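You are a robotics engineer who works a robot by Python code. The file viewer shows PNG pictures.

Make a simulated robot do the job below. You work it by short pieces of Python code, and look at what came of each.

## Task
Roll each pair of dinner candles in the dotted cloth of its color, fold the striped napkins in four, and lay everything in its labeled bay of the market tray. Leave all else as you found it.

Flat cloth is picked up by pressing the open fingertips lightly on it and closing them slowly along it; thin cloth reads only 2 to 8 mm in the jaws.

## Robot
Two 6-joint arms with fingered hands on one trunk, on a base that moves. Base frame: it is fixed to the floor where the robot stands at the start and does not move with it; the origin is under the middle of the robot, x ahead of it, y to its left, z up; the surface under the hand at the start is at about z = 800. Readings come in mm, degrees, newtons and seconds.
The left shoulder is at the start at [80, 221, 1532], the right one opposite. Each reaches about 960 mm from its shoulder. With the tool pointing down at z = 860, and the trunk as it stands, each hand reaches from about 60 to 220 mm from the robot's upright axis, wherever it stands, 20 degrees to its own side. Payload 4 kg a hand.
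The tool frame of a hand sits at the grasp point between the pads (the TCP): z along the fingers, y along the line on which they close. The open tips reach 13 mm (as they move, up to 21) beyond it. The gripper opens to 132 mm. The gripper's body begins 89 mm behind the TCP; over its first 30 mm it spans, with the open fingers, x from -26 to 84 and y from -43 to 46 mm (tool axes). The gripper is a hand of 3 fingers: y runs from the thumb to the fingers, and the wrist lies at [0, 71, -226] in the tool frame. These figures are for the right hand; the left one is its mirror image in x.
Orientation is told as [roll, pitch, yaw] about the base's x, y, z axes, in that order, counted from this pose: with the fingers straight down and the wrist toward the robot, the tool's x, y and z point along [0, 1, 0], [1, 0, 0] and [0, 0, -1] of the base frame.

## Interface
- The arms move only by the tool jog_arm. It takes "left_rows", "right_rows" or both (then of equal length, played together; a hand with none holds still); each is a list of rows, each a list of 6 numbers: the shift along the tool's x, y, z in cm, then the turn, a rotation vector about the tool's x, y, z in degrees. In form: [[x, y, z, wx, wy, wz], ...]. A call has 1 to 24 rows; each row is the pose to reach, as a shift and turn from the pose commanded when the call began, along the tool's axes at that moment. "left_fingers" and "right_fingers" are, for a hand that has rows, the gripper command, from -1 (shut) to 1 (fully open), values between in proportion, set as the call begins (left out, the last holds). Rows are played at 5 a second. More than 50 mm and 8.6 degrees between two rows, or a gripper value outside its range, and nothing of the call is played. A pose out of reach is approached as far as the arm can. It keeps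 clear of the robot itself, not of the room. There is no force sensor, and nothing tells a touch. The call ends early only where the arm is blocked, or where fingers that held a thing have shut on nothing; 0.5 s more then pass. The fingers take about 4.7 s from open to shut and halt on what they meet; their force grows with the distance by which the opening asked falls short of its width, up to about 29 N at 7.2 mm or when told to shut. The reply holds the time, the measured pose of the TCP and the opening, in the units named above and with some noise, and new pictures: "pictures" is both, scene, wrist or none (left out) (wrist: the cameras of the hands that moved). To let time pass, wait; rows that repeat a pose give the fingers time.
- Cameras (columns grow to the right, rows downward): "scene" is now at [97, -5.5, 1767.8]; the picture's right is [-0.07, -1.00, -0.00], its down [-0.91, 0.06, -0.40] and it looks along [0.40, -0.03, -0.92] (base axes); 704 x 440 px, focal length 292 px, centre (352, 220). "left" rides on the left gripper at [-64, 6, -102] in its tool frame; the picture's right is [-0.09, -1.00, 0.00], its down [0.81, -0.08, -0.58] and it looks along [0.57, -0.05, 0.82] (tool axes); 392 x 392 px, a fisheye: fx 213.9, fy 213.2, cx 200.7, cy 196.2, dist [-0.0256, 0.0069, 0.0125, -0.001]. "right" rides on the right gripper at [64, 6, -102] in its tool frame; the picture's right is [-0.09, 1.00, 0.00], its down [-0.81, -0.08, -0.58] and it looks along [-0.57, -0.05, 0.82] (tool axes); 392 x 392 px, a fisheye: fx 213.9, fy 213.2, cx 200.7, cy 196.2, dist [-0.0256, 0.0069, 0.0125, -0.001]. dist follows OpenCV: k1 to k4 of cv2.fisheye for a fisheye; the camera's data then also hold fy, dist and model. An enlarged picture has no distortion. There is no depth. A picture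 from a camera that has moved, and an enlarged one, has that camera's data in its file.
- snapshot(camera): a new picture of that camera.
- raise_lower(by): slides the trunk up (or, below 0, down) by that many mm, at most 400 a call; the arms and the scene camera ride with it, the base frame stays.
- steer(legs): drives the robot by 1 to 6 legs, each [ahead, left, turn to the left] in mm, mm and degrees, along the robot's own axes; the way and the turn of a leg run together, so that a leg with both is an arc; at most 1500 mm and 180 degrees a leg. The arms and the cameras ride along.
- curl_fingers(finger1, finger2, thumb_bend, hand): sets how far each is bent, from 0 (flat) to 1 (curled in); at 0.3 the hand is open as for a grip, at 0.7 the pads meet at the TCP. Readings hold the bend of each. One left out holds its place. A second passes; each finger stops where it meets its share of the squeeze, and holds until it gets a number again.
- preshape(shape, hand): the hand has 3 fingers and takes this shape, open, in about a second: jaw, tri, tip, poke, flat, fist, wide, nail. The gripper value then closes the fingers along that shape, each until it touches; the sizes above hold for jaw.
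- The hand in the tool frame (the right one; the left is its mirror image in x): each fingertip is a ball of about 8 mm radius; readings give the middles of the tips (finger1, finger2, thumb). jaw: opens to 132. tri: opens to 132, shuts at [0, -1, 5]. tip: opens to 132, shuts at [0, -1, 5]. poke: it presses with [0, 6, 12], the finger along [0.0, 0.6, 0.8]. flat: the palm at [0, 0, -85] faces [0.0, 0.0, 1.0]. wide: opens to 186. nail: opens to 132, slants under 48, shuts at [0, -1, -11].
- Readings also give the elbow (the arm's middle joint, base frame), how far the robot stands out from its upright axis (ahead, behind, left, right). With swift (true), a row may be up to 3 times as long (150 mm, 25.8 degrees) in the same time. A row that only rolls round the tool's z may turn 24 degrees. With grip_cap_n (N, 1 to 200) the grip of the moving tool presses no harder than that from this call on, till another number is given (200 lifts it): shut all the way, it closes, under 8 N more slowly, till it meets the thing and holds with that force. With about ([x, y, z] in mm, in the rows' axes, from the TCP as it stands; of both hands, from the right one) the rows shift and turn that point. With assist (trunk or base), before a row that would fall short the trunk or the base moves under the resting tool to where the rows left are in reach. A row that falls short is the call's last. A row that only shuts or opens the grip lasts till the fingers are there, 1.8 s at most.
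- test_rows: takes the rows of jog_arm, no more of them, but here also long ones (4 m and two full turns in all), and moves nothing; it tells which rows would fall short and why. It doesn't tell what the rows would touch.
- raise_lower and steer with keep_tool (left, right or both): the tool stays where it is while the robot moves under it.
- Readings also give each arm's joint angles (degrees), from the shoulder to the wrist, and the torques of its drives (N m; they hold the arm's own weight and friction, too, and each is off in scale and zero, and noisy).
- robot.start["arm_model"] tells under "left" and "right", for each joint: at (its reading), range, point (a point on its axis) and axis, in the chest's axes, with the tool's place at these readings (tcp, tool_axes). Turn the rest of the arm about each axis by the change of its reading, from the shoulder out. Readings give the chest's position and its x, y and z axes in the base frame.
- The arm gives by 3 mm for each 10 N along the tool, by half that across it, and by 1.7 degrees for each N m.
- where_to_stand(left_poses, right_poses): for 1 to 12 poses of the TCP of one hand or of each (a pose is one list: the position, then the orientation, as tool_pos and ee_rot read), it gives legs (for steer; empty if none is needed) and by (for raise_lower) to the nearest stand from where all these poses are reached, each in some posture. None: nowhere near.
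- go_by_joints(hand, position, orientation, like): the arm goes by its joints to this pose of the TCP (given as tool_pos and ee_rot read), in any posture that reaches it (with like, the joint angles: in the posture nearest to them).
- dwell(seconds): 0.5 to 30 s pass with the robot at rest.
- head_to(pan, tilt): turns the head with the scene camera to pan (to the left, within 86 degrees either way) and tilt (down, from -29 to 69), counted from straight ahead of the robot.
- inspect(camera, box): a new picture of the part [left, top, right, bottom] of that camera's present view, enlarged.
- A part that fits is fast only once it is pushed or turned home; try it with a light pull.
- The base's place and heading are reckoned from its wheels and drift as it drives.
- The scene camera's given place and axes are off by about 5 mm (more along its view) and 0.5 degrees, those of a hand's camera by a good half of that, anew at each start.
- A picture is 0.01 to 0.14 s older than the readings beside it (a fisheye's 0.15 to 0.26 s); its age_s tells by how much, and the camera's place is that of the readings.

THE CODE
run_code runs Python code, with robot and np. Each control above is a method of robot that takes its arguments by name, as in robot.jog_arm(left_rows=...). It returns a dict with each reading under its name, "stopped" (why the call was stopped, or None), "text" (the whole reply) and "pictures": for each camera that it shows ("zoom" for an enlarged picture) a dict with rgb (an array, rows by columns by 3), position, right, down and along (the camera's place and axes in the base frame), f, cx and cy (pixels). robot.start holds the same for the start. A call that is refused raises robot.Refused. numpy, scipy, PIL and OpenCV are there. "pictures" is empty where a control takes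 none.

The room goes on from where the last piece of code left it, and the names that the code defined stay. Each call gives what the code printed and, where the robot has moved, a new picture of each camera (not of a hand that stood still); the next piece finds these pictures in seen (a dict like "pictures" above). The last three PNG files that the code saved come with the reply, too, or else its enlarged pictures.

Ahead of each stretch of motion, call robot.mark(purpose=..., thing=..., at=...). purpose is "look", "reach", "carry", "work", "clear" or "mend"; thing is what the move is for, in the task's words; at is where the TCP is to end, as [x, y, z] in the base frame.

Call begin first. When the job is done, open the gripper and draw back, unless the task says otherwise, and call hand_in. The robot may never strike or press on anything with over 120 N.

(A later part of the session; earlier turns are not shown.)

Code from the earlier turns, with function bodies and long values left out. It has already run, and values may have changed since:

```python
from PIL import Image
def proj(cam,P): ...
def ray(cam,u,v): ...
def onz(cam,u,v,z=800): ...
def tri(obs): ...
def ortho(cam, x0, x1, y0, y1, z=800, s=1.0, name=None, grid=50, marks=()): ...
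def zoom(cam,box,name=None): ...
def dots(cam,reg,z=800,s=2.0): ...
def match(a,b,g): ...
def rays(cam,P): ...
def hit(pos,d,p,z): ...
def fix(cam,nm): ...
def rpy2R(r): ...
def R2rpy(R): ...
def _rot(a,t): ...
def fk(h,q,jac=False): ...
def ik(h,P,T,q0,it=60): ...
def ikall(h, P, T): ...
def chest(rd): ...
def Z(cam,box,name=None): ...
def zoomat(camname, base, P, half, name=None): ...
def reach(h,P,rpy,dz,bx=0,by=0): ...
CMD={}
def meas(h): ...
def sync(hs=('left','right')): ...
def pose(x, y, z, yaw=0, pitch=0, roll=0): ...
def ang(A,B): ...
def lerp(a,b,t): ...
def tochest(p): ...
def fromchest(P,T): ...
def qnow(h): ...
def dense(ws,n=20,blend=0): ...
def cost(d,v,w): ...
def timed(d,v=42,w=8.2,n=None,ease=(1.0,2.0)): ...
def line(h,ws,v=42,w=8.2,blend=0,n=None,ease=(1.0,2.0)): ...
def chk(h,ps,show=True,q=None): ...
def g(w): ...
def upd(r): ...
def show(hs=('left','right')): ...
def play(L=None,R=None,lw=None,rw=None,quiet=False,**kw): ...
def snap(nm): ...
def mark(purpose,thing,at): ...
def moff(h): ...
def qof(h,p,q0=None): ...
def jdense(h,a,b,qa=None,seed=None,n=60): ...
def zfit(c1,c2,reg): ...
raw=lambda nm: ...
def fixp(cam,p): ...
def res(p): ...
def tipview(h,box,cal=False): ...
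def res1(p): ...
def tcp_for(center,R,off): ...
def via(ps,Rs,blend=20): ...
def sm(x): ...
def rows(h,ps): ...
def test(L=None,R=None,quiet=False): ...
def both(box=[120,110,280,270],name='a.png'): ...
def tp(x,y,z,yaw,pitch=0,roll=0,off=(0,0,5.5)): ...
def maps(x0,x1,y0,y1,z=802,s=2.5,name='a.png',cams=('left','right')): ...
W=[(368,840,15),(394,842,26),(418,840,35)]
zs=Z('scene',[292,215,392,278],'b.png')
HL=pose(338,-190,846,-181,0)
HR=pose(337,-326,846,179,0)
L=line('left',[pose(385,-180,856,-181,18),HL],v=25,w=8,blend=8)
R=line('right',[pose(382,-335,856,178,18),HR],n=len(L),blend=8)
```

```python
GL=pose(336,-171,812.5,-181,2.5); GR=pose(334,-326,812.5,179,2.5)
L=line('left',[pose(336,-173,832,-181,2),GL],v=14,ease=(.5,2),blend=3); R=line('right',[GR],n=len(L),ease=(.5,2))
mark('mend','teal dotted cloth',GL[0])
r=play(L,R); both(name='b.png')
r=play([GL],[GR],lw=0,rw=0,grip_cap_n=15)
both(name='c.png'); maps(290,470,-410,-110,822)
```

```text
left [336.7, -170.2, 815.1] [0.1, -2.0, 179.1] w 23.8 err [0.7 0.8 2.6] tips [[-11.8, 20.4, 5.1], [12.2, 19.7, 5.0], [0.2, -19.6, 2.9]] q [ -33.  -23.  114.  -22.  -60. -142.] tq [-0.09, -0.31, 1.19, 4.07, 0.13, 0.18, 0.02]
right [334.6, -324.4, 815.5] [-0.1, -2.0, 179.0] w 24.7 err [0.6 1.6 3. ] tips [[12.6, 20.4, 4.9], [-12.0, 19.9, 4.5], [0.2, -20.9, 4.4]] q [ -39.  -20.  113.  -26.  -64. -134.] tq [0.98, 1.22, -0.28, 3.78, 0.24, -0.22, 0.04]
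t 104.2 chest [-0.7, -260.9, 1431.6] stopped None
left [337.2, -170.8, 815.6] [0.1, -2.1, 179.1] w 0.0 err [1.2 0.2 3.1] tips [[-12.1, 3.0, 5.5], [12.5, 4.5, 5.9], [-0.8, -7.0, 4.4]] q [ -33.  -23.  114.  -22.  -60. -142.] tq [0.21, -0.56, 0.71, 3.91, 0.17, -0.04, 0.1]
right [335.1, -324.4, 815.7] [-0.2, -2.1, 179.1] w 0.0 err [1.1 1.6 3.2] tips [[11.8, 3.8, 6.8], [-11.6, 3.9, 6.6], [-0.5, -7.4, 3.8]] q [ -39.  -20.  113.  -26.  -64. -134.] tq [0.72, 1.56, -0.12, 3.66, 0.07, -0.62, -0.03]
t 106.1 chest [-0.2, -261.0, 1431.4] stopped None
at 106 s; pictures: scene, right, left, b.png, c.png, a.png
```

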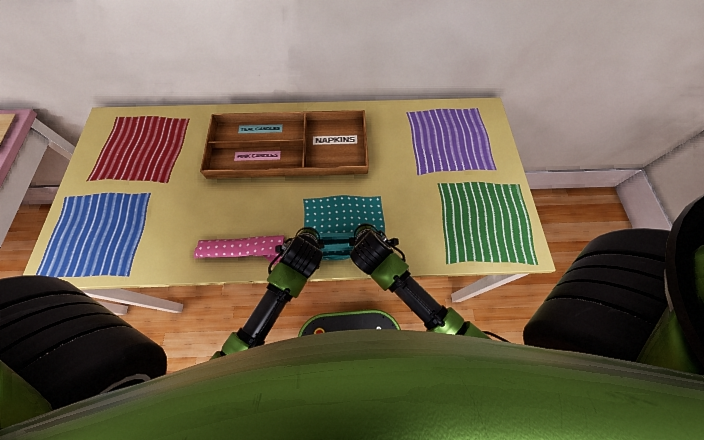

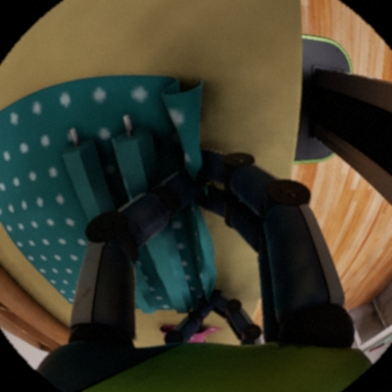

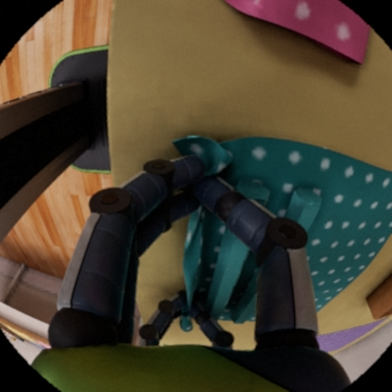

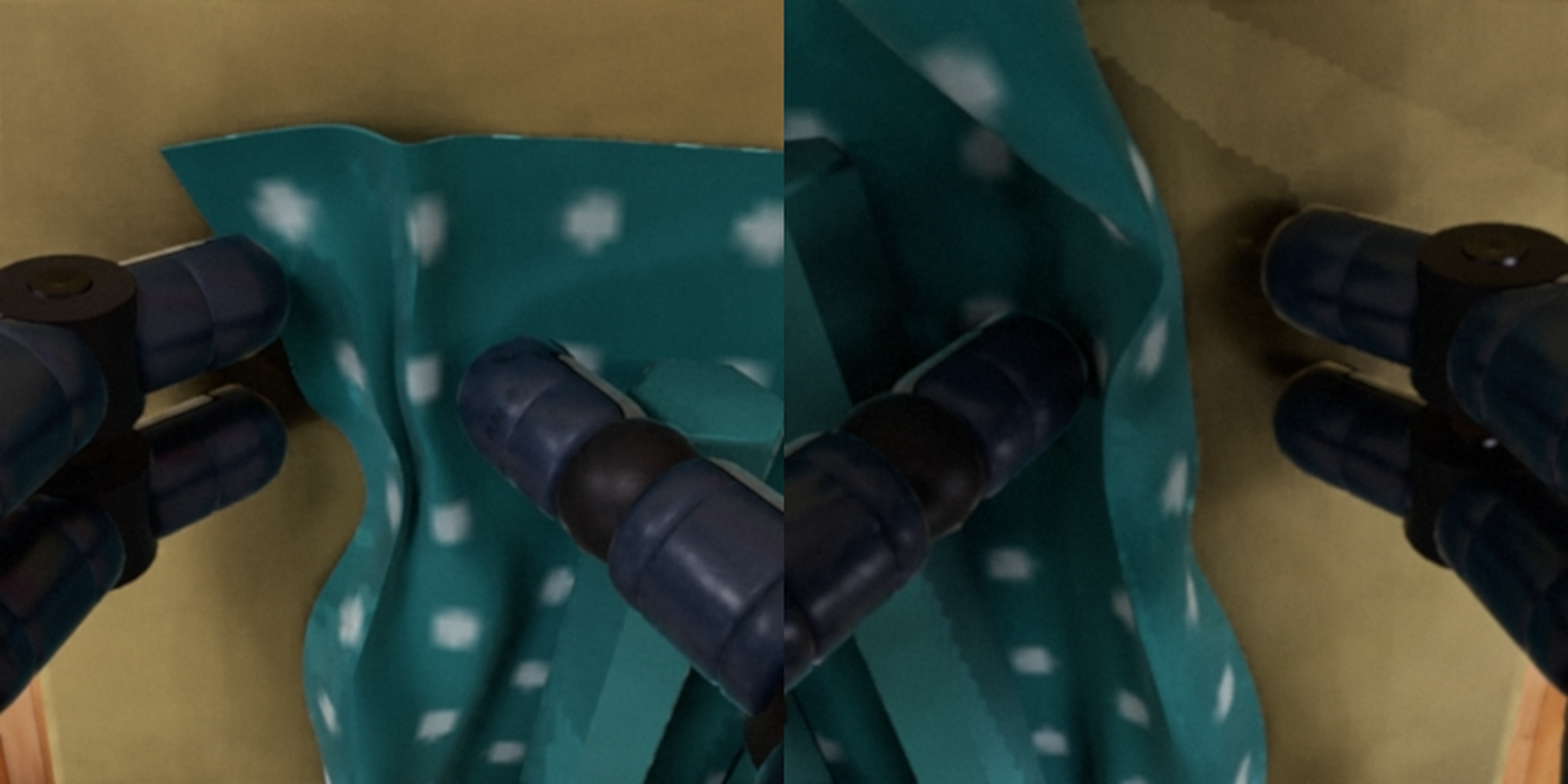

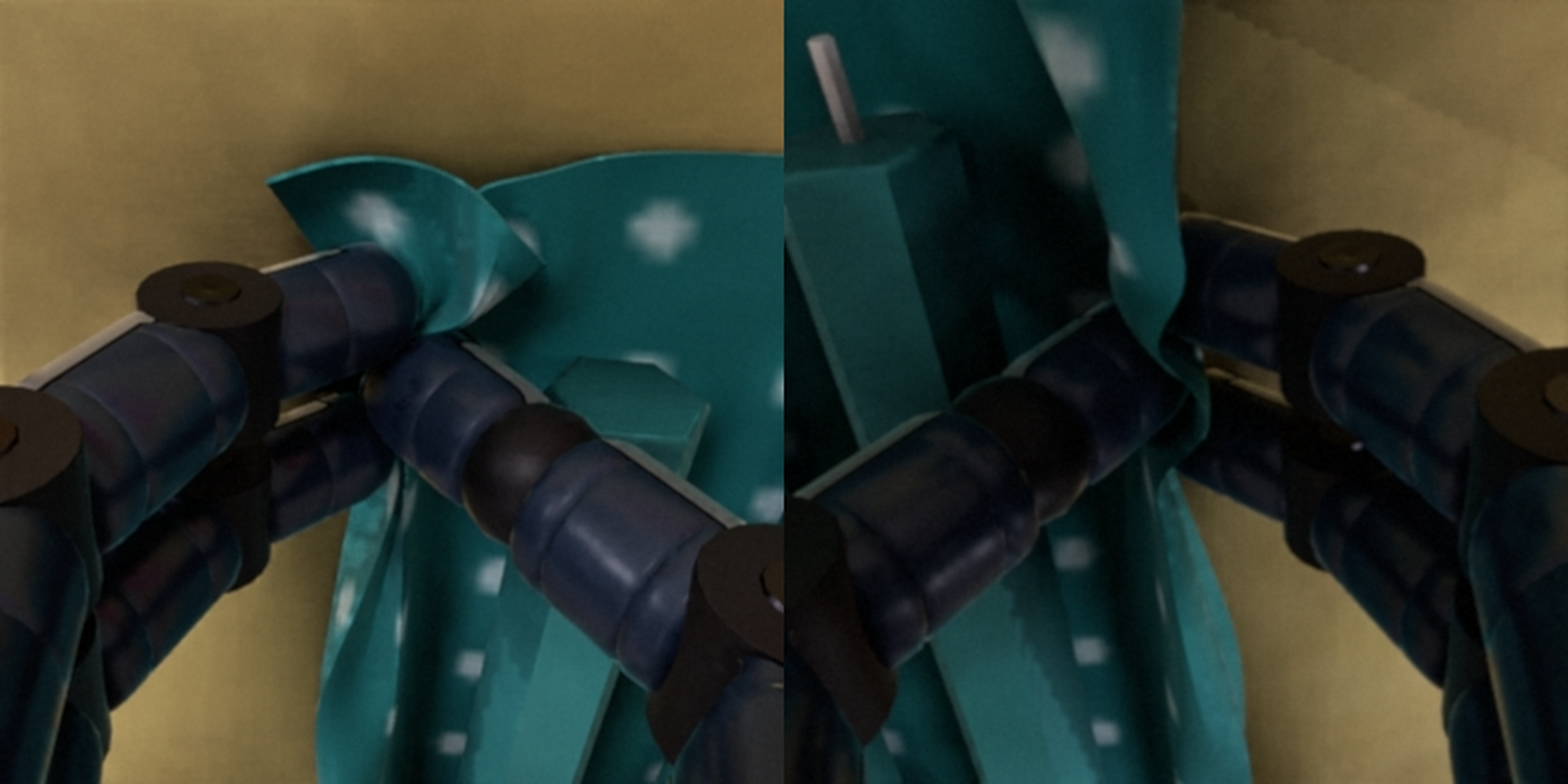

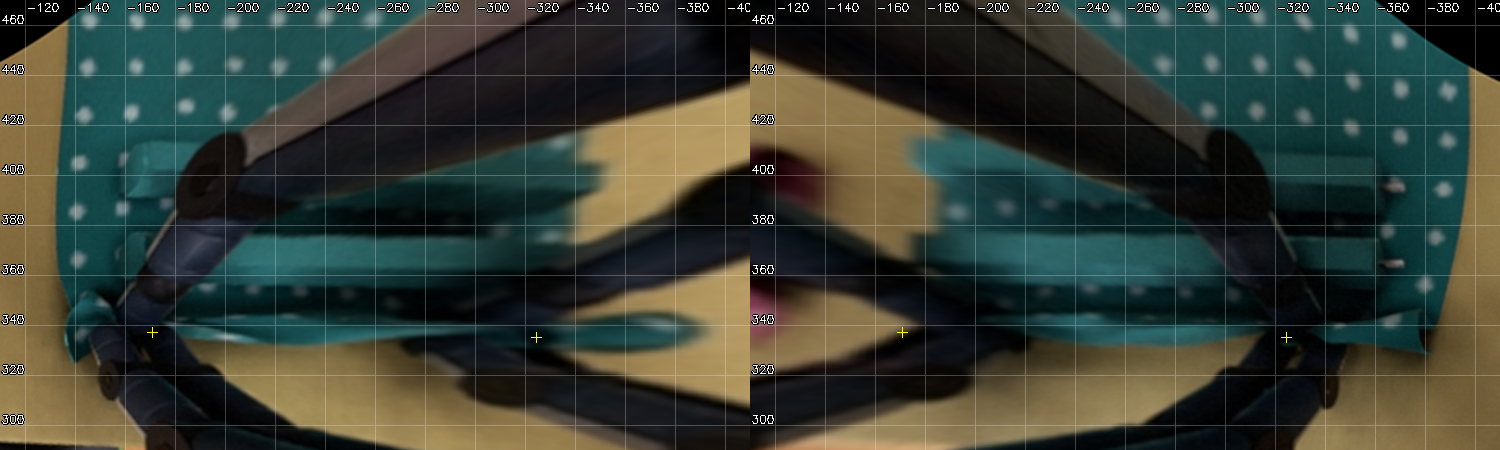

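```python
W=[(341,822,3),(354,836,8),(370,848,14),(384,855,20)]
L=line('left',[tp(x,-172-(x-341)*.05,z,-181,p,off=(0,-1.5,5)) for x,z,p in W],v=9,w=4,blend=4)
R=line('right',[tp(x-2-(x-341)*.05,-326-(x-341)*.05,z,179-(x-341)*.03,p,off=(0,-1.5,5)) for x,z,p in W],n=len(L),blend=4)
if test(L,R,quiet=True):
    mark('work','teal dotted cloth',L[-1][0])
    r=play(L,R)
    both([80,60,320,300],'b.png'); zs=Z('scene',[290,195,400,270],'c.png'); maps(340,500,-410,-110,812)
```

```text
left [383.9, -173.1, 860.3] [0.4, -19.8, 179.0] w 0.0 err [-0.4  1.   0.1] tips [[-12.1, 3.0, 5.5], [12.5, 4.3, 4.7], [-0.8, -7.0, 4.4]] q [ -23.   -6.  110.   -7.  -84. -158.] tq [1.07, 7.38, 1.11, 6.33, -0.3, 0.31, -0.19]
right [379.7, -327.0, 860.3] [0.6, -19.9, 177.7] w 0.0 err [-0.5  1.1  0.1] tips [[11.8, 3.8, 6.8], [-11.6, 3.9, 6.6], [-0.5, -7.4, 3.8]] q [ -27.   -5.  108.  -10.  -86. -152.] tq [0.8, 8.73, -0.35, 5.17, -0.41, -0.13, -0.02]
t 108.5 chest [1.5, -260.9, 1431.3] stopped None
at 109 s; pictures: scene, right, left, b.png, c.png, a.png
```

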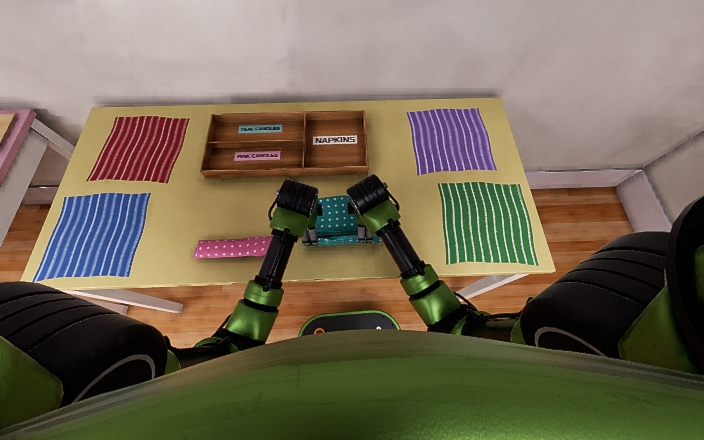

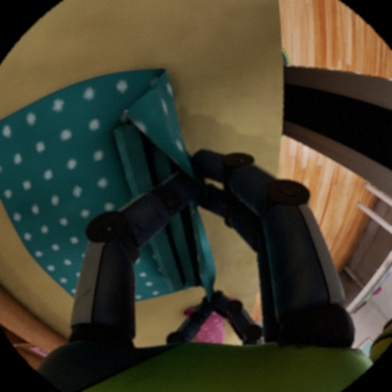

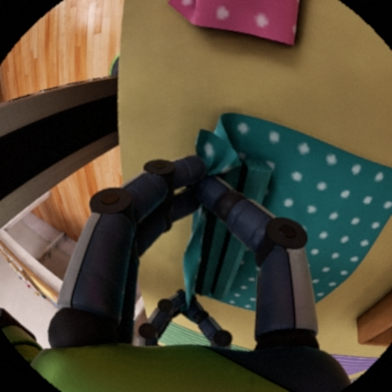

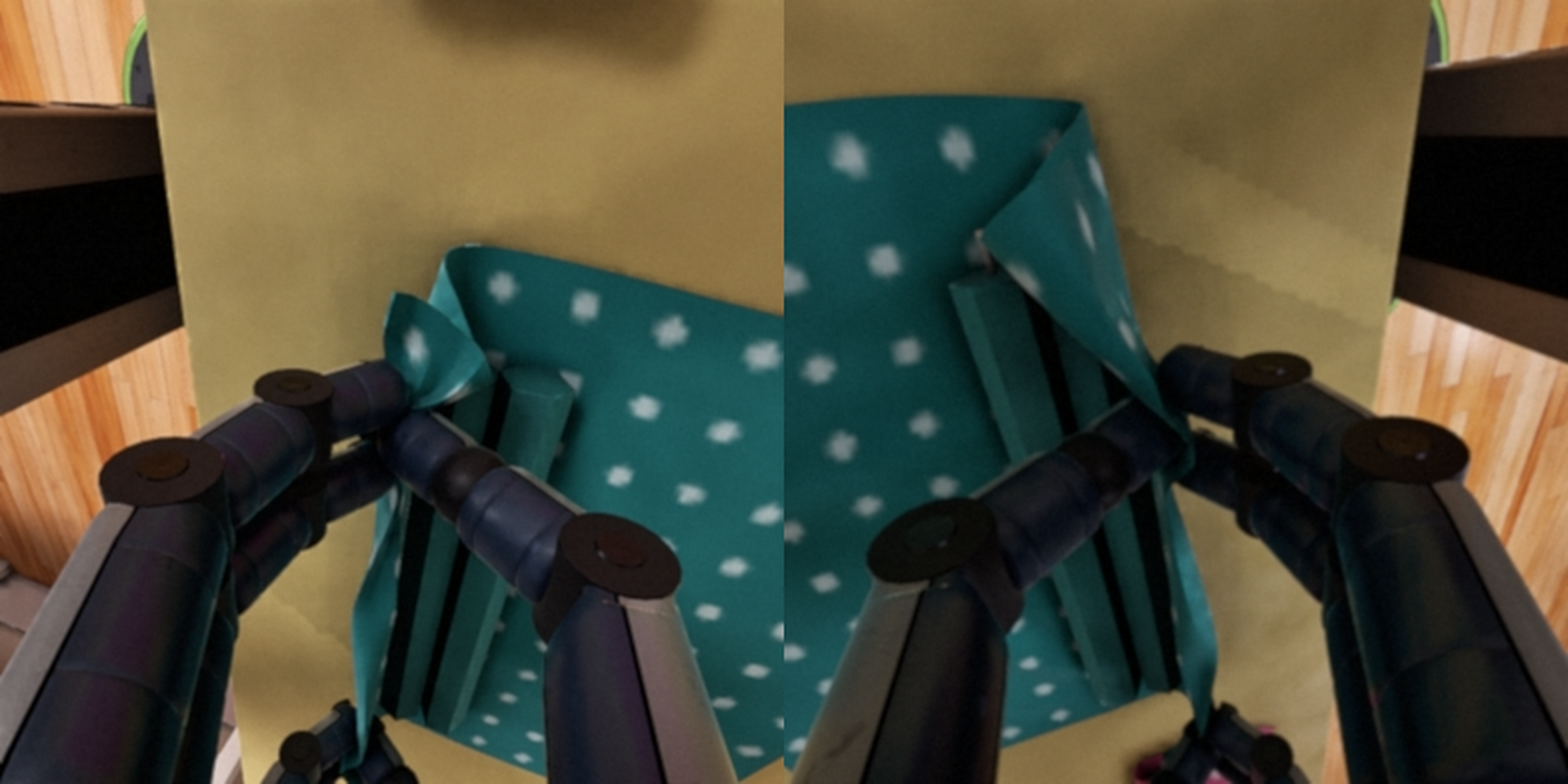

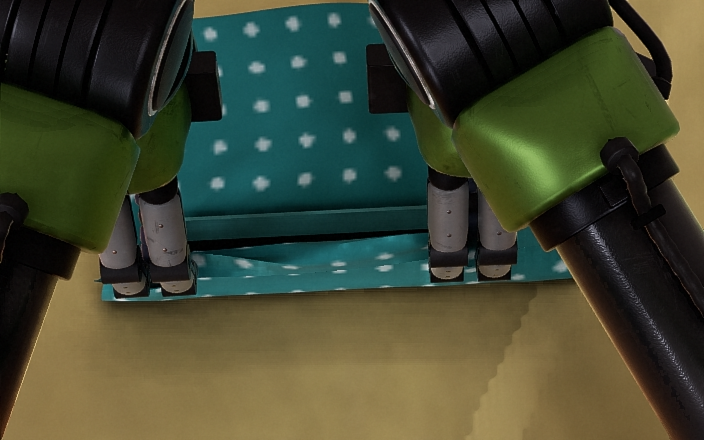

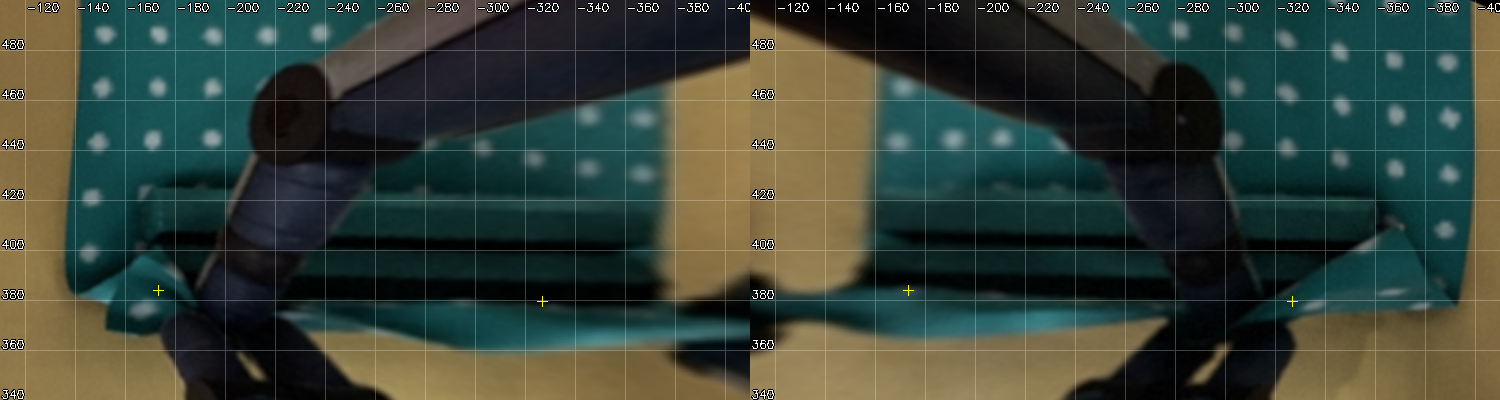

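```python
W=[(402,851,28),(417,840,35)]
L=line('left',[tp(x,-174,z,-181,p,off=(0,-1.5,5)) for x,z,p in W],v=10,w=4,blend=4)
R=line('right',[tp(x-4,-328,z,178,p,off=(0,-1.5,5)) for x,z,p in W],n=len(L),blend=4)
r=play(L,R,quiet=True)
W=[(421,841,33),(428,841,27),(438,838,19),(452,835,11),(470,835,5)]
L=[tp(x,-174,z,-181,p) for x,z,p in W]; R=[tp(x-4,-328,z,178,p) for x,z,p in W]
HL=pose(538,-192,840,-180,1.5); HR=pose(527,-350,840,175,1.5)
L+=timed(dense([L[-1],HL]),22,6,ease=(0,2)); R+=timed(dense([R[-1],HR]),n=len(L)-5,ease=(0,2))
chk('left',L); chk('right',R)
if test(L,R,quiet=True):
    mark('reach','teal dotted cloth',HL[0])
    r=play(L,R,lw=22,rw=22)
    zs=Z('scene',[290,185,400,270],'c.png'); maps(350,590,-420,-120,802)
```

```text
left 10 rows; ik err 0.3 qmin [ -21.   -3.   91.  -15.  -91. -163.] qmax [ -18.    7.  102.   -2.  -62. -156.] zmin 840
right 10 rows; ik err 0.2 qmin [ -25.   -2.   90.  -17.  -92. -158.] qmax [ -20.    8.  101.   -4.  -63. -151.] zmin 840
left [537.8, -190.9, 840.1] [0.0, -1.7, 179.9] w 23.1 err [-0.2  1.1  0.1] tips [[-11.8, 19.0, 4.5], [12.9, 20.0, 5.1], [-0.2, -20.9, 4.0]] q [ -21.    6.   92.  -15.  -62. -156.] tq [0.46, 11.35, 0.34, 6.55, -0.3, 0.55, 0.04]
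right [527.1, -348.7, 839.9] [0.3, -1.7, 175.0] w 22.6 err [ 0.1  1.3 -0.1] tips [[12.1, 18.8, 4.5], [-12.2, 18.4, 5.2], [-0.5, -20.2, 3.8]] q [ -20.    4.   94.  -17.  -63. -152.] tq [1.0, 12.11, -0.25, 5.28, -0.5, 0.57, 0.14]
t 112.5 chest [2.5, -261.0, 1431.3] stopped None
at 113 s; pictures: scene, right, left, c.png, a.png
```

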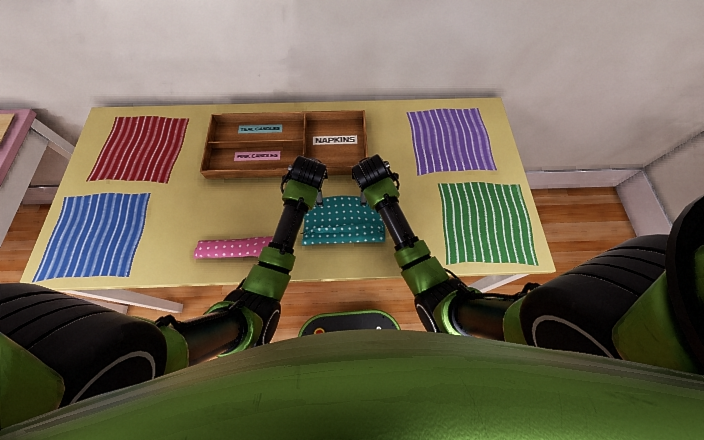

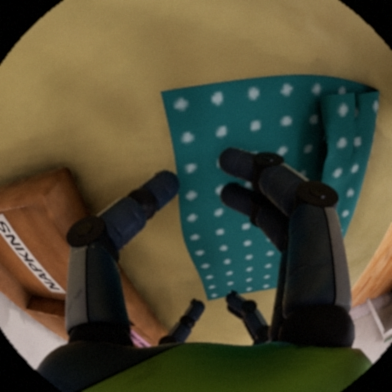

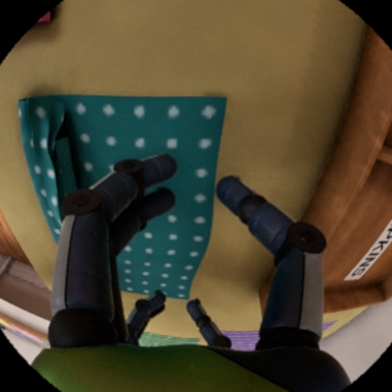

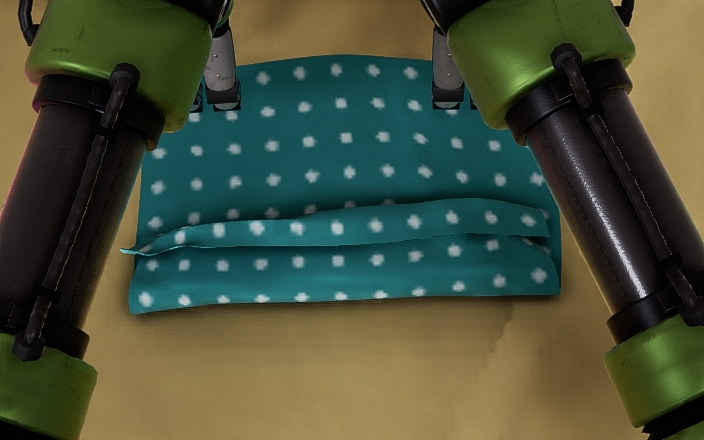

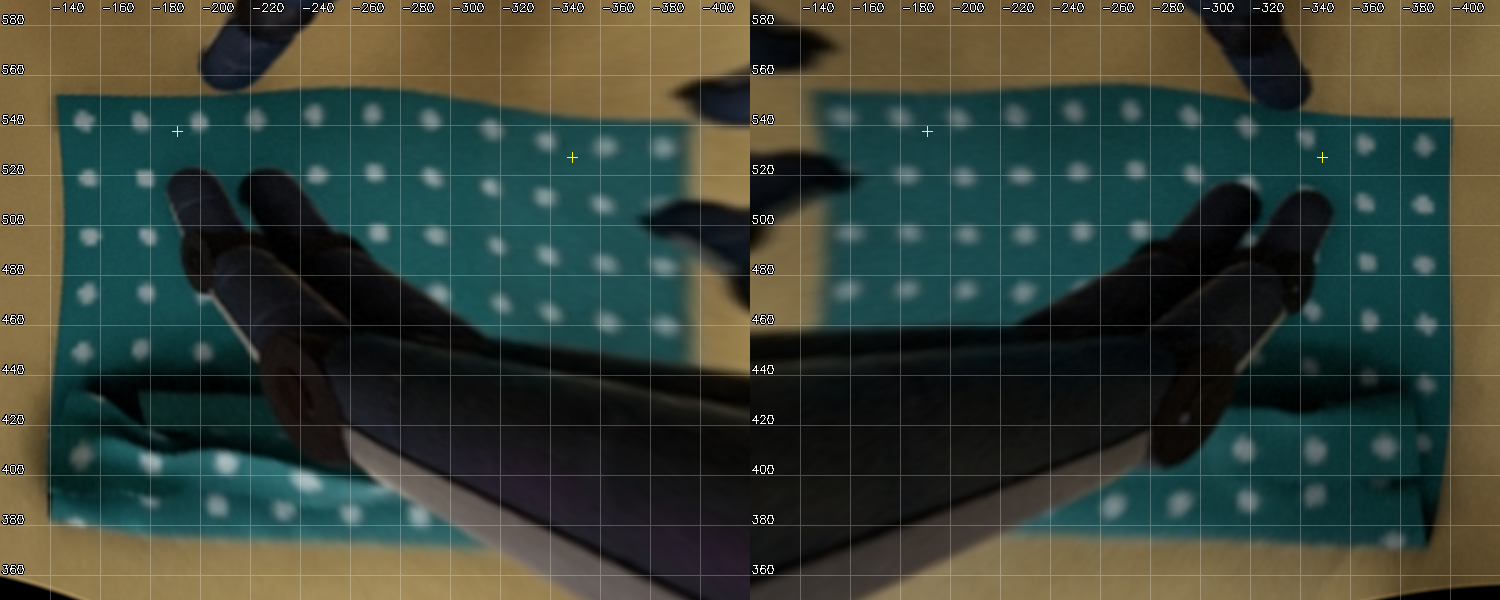

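```python
GL=pose(529.5,-192,813,-180,1.5); GR=pose(523.5,-350,813,175,1.5)
L=line('left',[pose(530,-192,828,-180,1.5),GL],v=14,ease=(.5,2),blend=3); R=line('right',[pose(524,-350,828,175,1.5),GR],n=len(L),ease=(.5,2),blend=3)
mark('reach','teal dotted cloth',GL[0])
r=play(L,R)
mark('work','teal dotted cloth',GL[0])
r=play([GL],[GR],lw=0,rw=0,grip_cap_n=15)
both(name='b.png'); maps(370,570,-420,-120,812); zs=Z('scene',[290,185,400,270]); ortho(zs,360,580,-420,-120,815,3,'c.png',20);
```

```text
left [529.9, -191.1, 815.1] [0.0, -1.5, 179.9] w 23.1 err [0.4 0.9 2.1] tips [[-11.8, 19.0, 4.5], [12.9, 20.0, 5.1], [-0.2, -20.8, 3.2]] q [ -21.    5.   89.  -16.  -58. -154.] tq [-0.71, 8.64, 1.41, 4.87, -0.04, 0.26, 0.02]
right [523.9, -349.5, 815.2] [0.3, -1.4, 175.0] w 22.9 err [0.4 0.5 2.2] tips [[12.1, 18.8, 4.5], [-12.2, 18.4, 5.2], [-0.5, -20.2, 3.8]] q [ -20.    3.   90.  -18.  -59. -150.] tq [0.67, 9.83, -0.11, 3.88, -0.01, -0.03, 0.22]
t 113.6 chest [1.3, -261.1, 1431.6] stopped None
left [530.2, -191.6, 815.6] [0.0, -1.4, 179.9] w 0.0 err [0.7 0.4 2.6] tips [[-12.6, 1.0, 6.2], [11.8, 3.4, 6.0], [0.2, -5.9, 4.9]] q [ -21.    5.   89.  -16.  -58. -154.] tq [0.73, 8.57, 1.69, 4.3, -0.01, 0.11, -0.13]
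right [524.5, -348.8, 815.8] [0.2, -1.4, 175.0] w 0.0 err [1.  1.2 2.8] tips [[12.2, 2.0, 6.0], [-12.3, 2.2, 6.2], [0.2, -7.4, 5.2]] q [ -20.    4.   90.  -18.  -59. -150.] tq [0.9, 8.44, -0.27, 3.62, -0.34, -0.37, -0.01]
t 115.7 chest [0.8, -260.9, 1431.3] stopped None
at 116 s; pictures: scene, right, left, b.png, a.png, c.png
```

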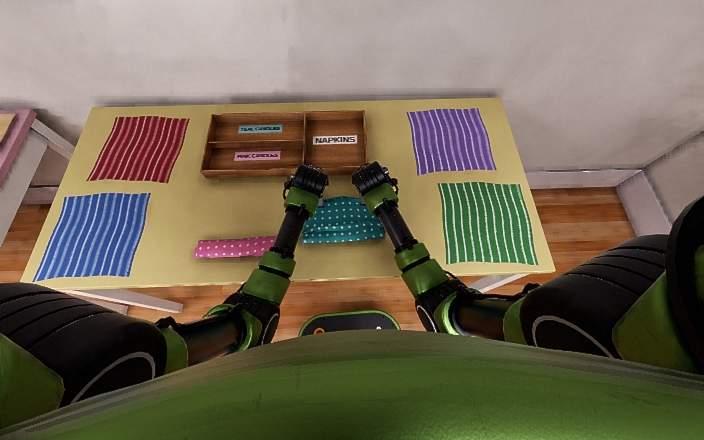

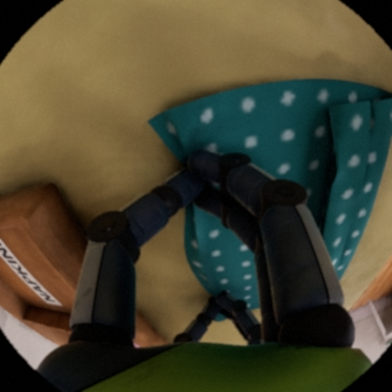

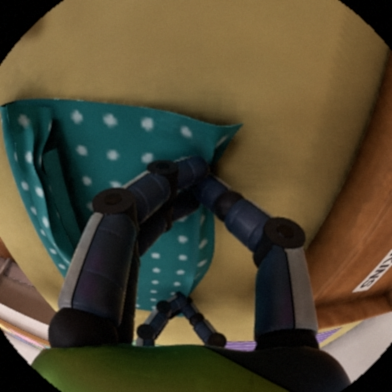

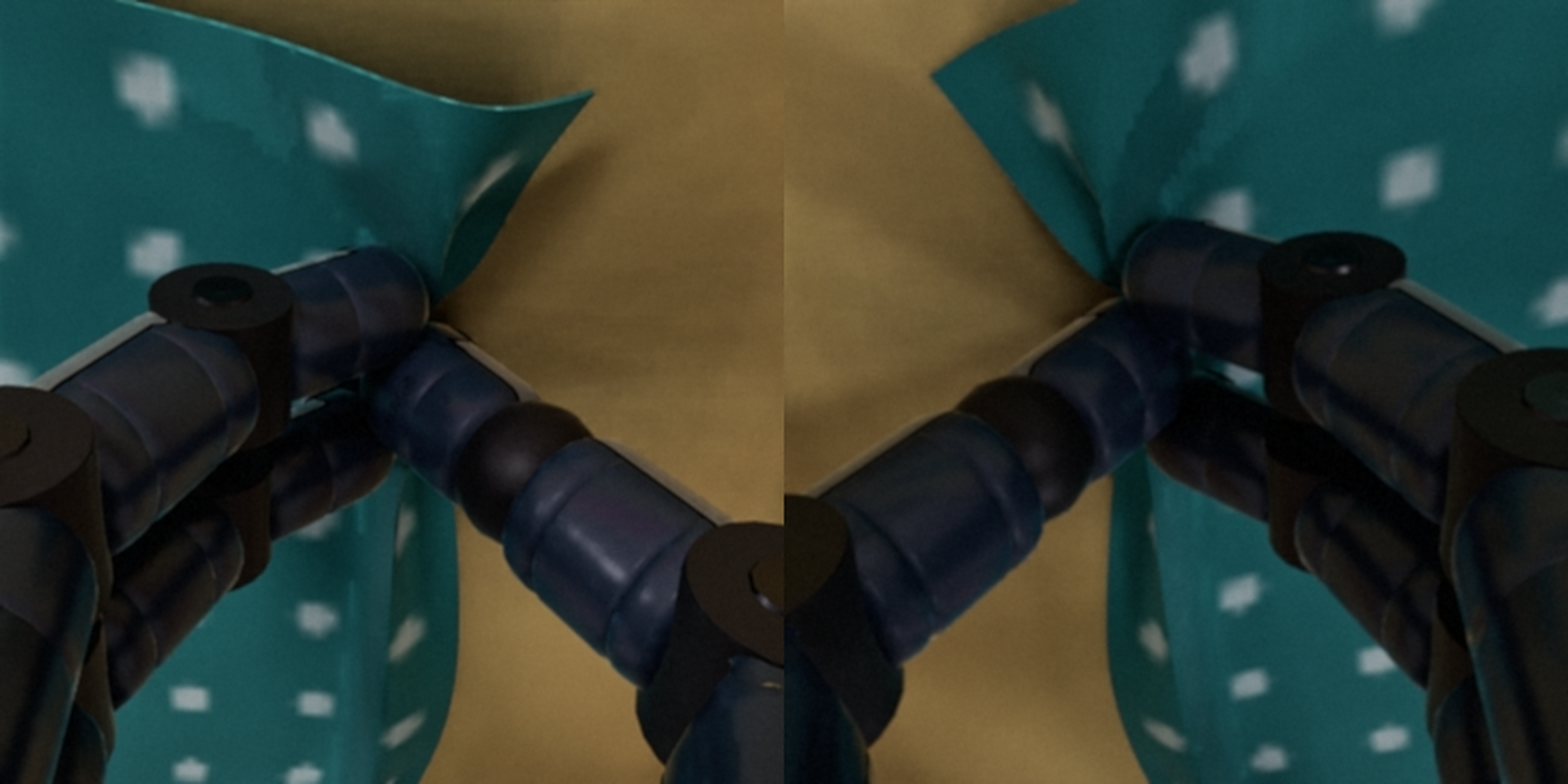

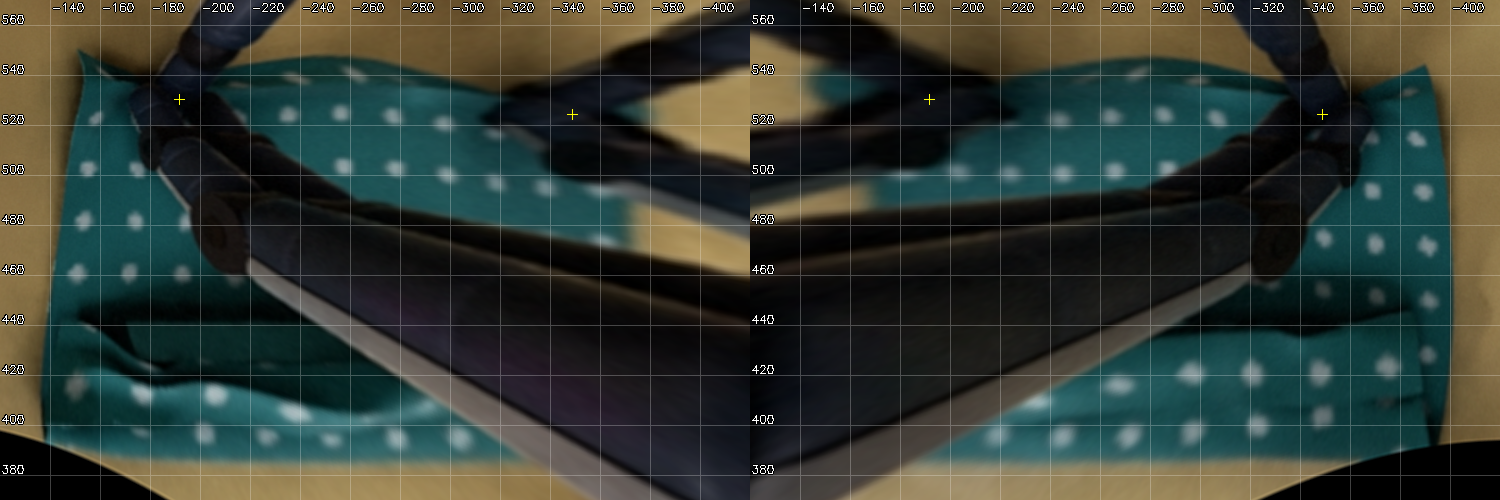

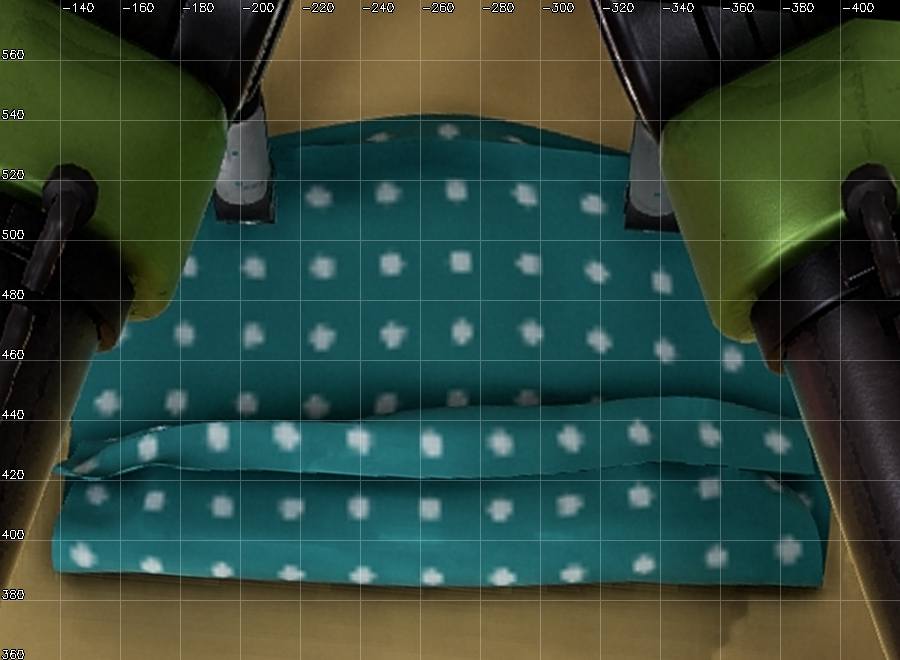

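```python
def arcB(W,n=None):
    L=line('left',[tp(x,-192+(532-x)*.03,z,-180-(532-x)/171*1,p,off=(0,-2,5.5)) for x,z,p in W],v=17,w=5,blend=5)
    R=line('right',[tp(x-5+(532-x)/171*4,-350+(532-x)*.03,z-2.5*np.sin(np.pi*(532-x)/171),175+(532-x)/171*3,p,off=(0,-2.5,5.5)) for x,z,p in W],n=len(L),blend=5)
    return L,R
L,R=arcB([(528,834,0),(507,870,-8)])
mark('work','teal dotted cloth',[361,-187,826])
r=play(L,R); both([80,60,320,300],'b.png');
```

```text
left [504.3, -190.0, 874.9] [0.1, 8.1, 179.9] w 0.0 err [ 0.   1.2 -0.3] tips [[-11.7, -0.7, 4.8], [11.8, 3.4, 6.0], [-0.4, -6.4, 4.4]] q [ -25.   -4.  106.  -21.  -58. -151.] tq [0.97, 8.3, 0.72, 6.68, -0.47, 0.7, -0.16]
right [499.9, -347.7, 874.4] [-0.6, 8.0, 175.4] w 0.0 err [0.5 1.4 0.4] tips [[12.2, 2.0, 6.0], [-12.3, 2.2, 6.2], [0.2, -7.4, 5.2]] q [ -24.   -5.  107.  -24.  -60. -147.] tq [1.04, 8.4, -0.31, 5.77, -0.8, 0.35, -0.09]
t 117.5 chest [1.5, -261.0, 1431.3] stopped None
at 118 s; pictures: scene, right, left, b.png
```

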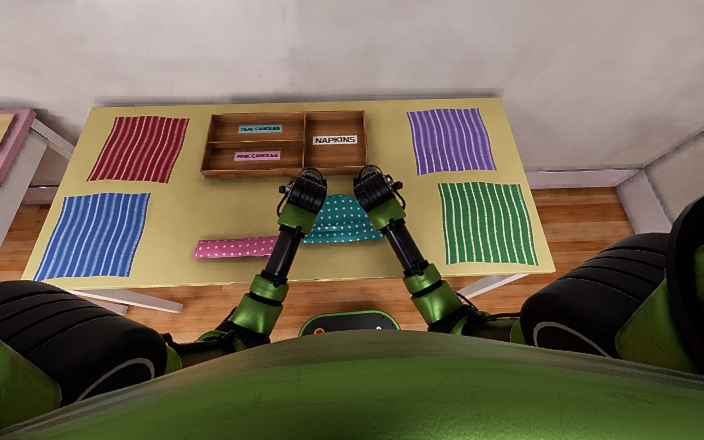

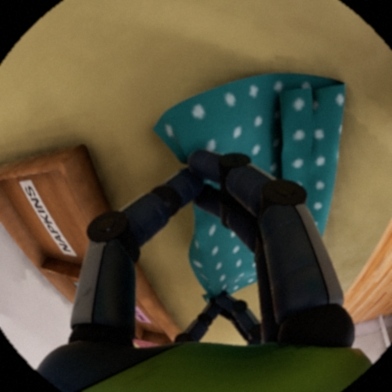

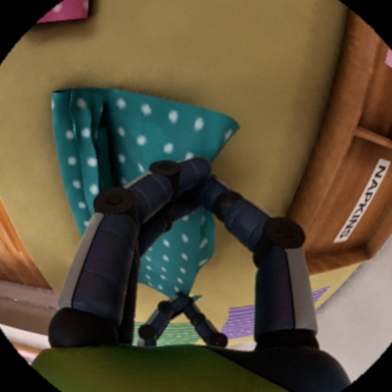

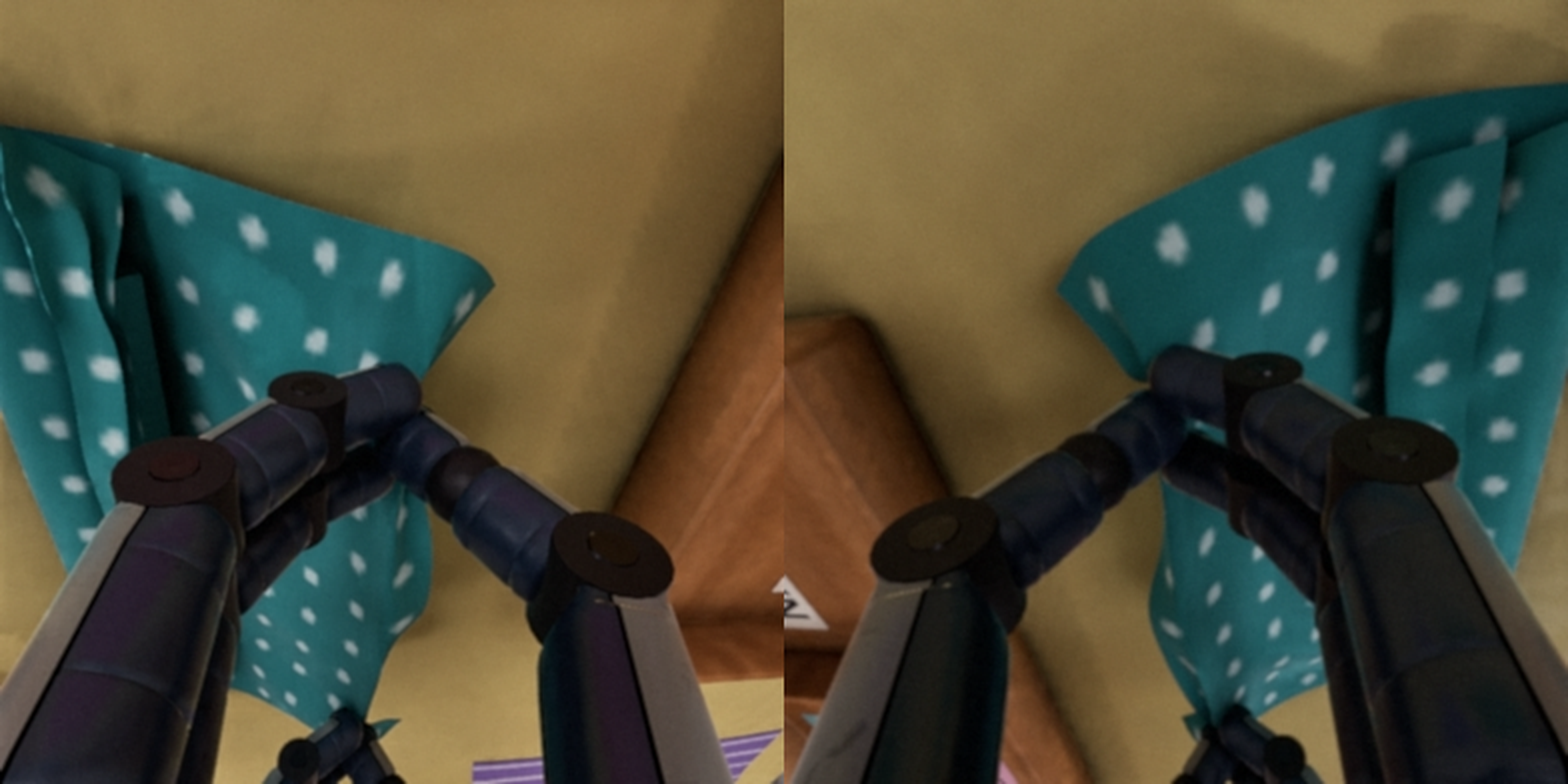

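```python
L,R=arcB([(475,893,-17),(435,899,-24),(398,887,-28),(372,862,-28),(363,838,-26),(362,821,-24)])
chk('left',L); chk('right',R)
if test(L,R,quiet=True):
    r=play(L,R); both([80,60,320,300],'b.png'); zs=Z('scene',[290,200,400,285]); ortho(zs,320,480,-420,-120,815,3,'c.png',20);
```

```text
left 14 rows; ik err 0.3 qmin [ -51.  -29.  108.  -64.  -58. -150.] qmax [ -26.   -5.  120.  -23.  -50. -103.] zmin 825
right 14 rows; ik err 0.3 qmin [ -50.  -30.  109.  -64.  -59. -147.] qmax [ -24.   -7.  120.  -25.  -50. -101.] zmin 825
left [357.7, -185.8, 825.5] [-0.4, 24.1, 179.1] w 0.0 err [-0.2  1.1  0.3] tips [[-11.7, -0.7, 4.8], [11.8, 3.4, 6.0], [-0.3, -5.3, 4.0]] q [ -50.  -29.  111.  -62.  -51. -103.] tq [1.18, -0.34, 1.11, 6.35, -0.67, 0.12, -0.19]
right [356.3, -343.6, 825.2] [-1.0, 24.2, 177.8] w 0.0 err [-0.2  1.2  0.2] tips [[12.2, 2.0, 6.0], [-12.9, 1.2, 6.2], [0.6, -6.9, 4.5]] q [ -50.  -29.  112.  -63.  -52. -100.] tq [1.09, -0.13, -0.22, 5.41, -0.94, -0.24, -0.1]
t 123.0 chest [-0.1, -261.0, 1431.3] stopped None
at 124 s; pictures: scene, right, left, b.png, c.png
```

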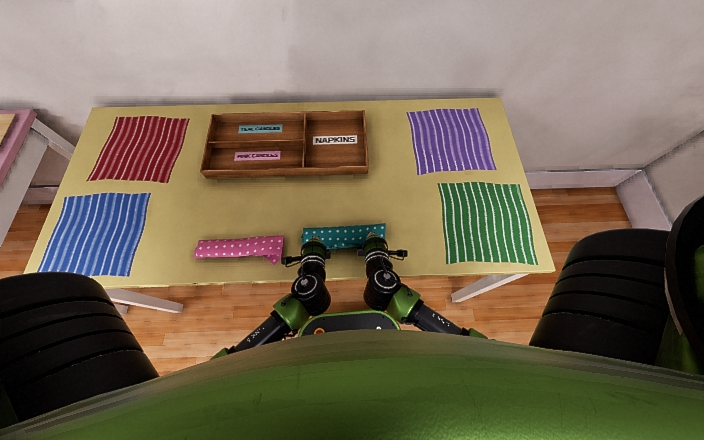

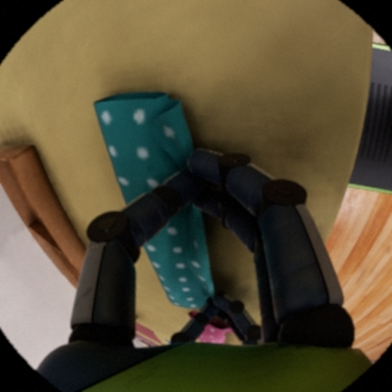

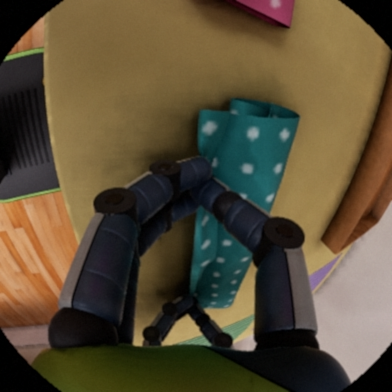

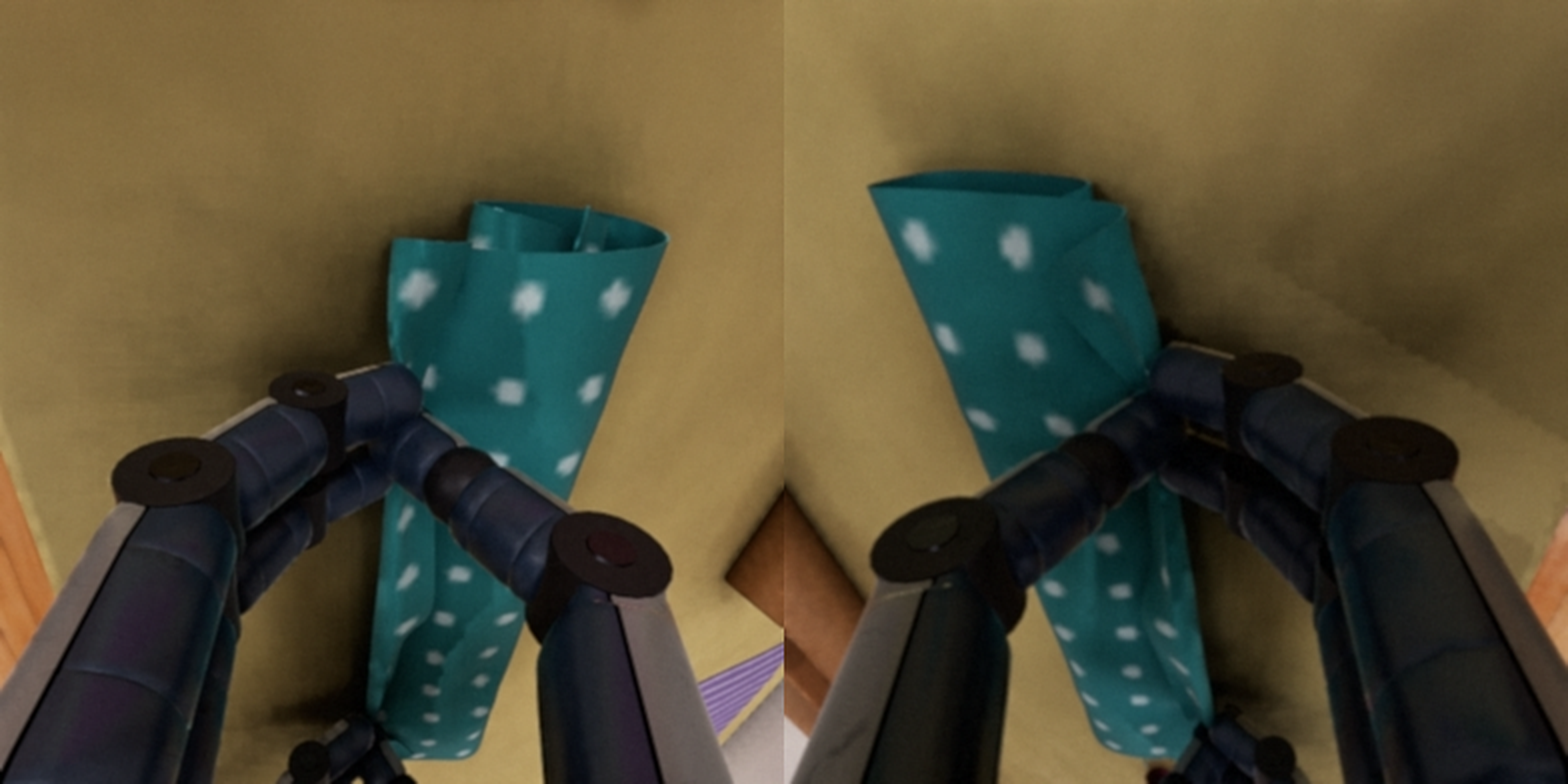

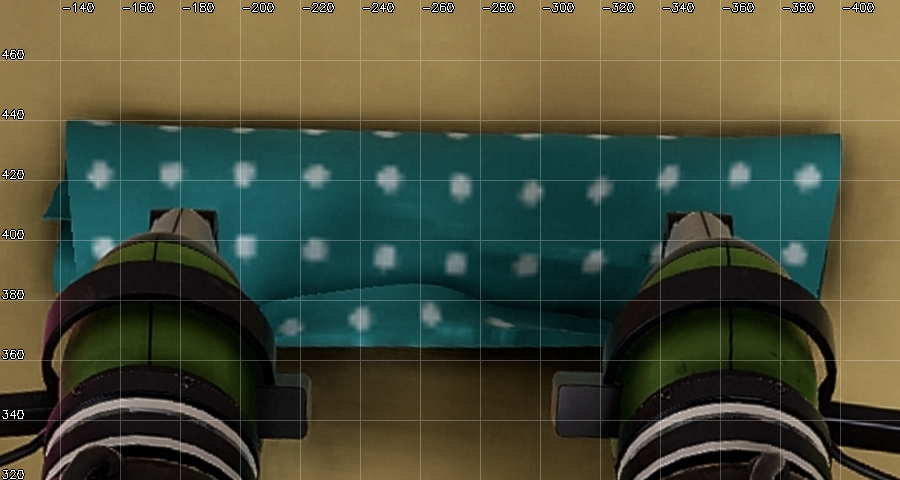

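```python
PLc,RLc=CMD['left']; PRc,RRc=CMD['right']
st=[[-2,0,1],[-5,0,2],[-9,0,4],[-13,0,10]]
L=[(PLc+s,RLc) for s in np.array(st)]; R=[(PRc+s,RRc) for s in np.array(st)]
mark('clear','teal dotted cloth',PLc+[-13,0,10])
r=play(L,R,lw=20,rw=20,quiet=True)
HL=pose(406,-265,870,-181.5); HR=pose(440,-440,900,170)
R=line('right',[pose(355,-365,875,176,-15),HR],blend=10,v=35)
L=line('left',[pose(352,-192,868,-181,-15),HL],blend=10,n=len(R)+2)
chk('left',L); chk('right',R)
if test(L,R,quiet=True):
    mark('reach','teal candle roll',HL[0])
    r=play(L,R,lw=72,rw=23)
    cl=Z('left',[90,40,330,280]); cr=Z('right',[120,150,280,310])
    Image.fromarray(np.hstack([cl['rgb'],cr['rgb']])).resize((1568,784),Image.LANCZOS).save('a.png')
    cl=snap('left'); ortho(cl,320,480,-420,-120,815,4,'b.png',20)
```

```text
left 9 rows; ik err 0.1 qmin [ -52.  -29.  109.  -58.  -72. -140.] qmax [ -41.   -6.  120.  -25.  -54. -107.] zmin 842
right 7 rows; ik err 0.2 qmin [ -48.  -31.  118.  -56.  -71. -160.] qmax [ -10.  -12.  125.  -14.  -54. -108.] zmin 848
left [406.6, -264.2, 870.0] [-0.1, 0.1, 178.7] w 72.2 err [0.6 0.8 0. ] tips [[-11.9, 43.3, 4.9], [12.0, 44.4, 5.2], [-0.2, -45.0, 3.8]] q [ -41.   -6.  110.  -26.  -72. -139.] tq [0.67, 6.88, 0.86, 7.68, -0.49, 0.48, 0.03]
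right [440.3, -439.2, 900.2] [0.1, 0.0, 170.1] w 23.0 err [0.3 0.8 0.2] tips [[12.3, 20.3, 4.7], [-12.1, 19.1, 5.1], [0.2, -20.1, 3.4]] q [ -11.  -12.  120.  -14.  -70. -159.] tq [0.35, 6.65, -0.18, 5.65, -0.44, 0.46, 0.13]
t 127.9 chest [1.1, -261.3, 1431.3] stopped None
at 128 s; pictures: scene, right, left, a.png, b.png
```

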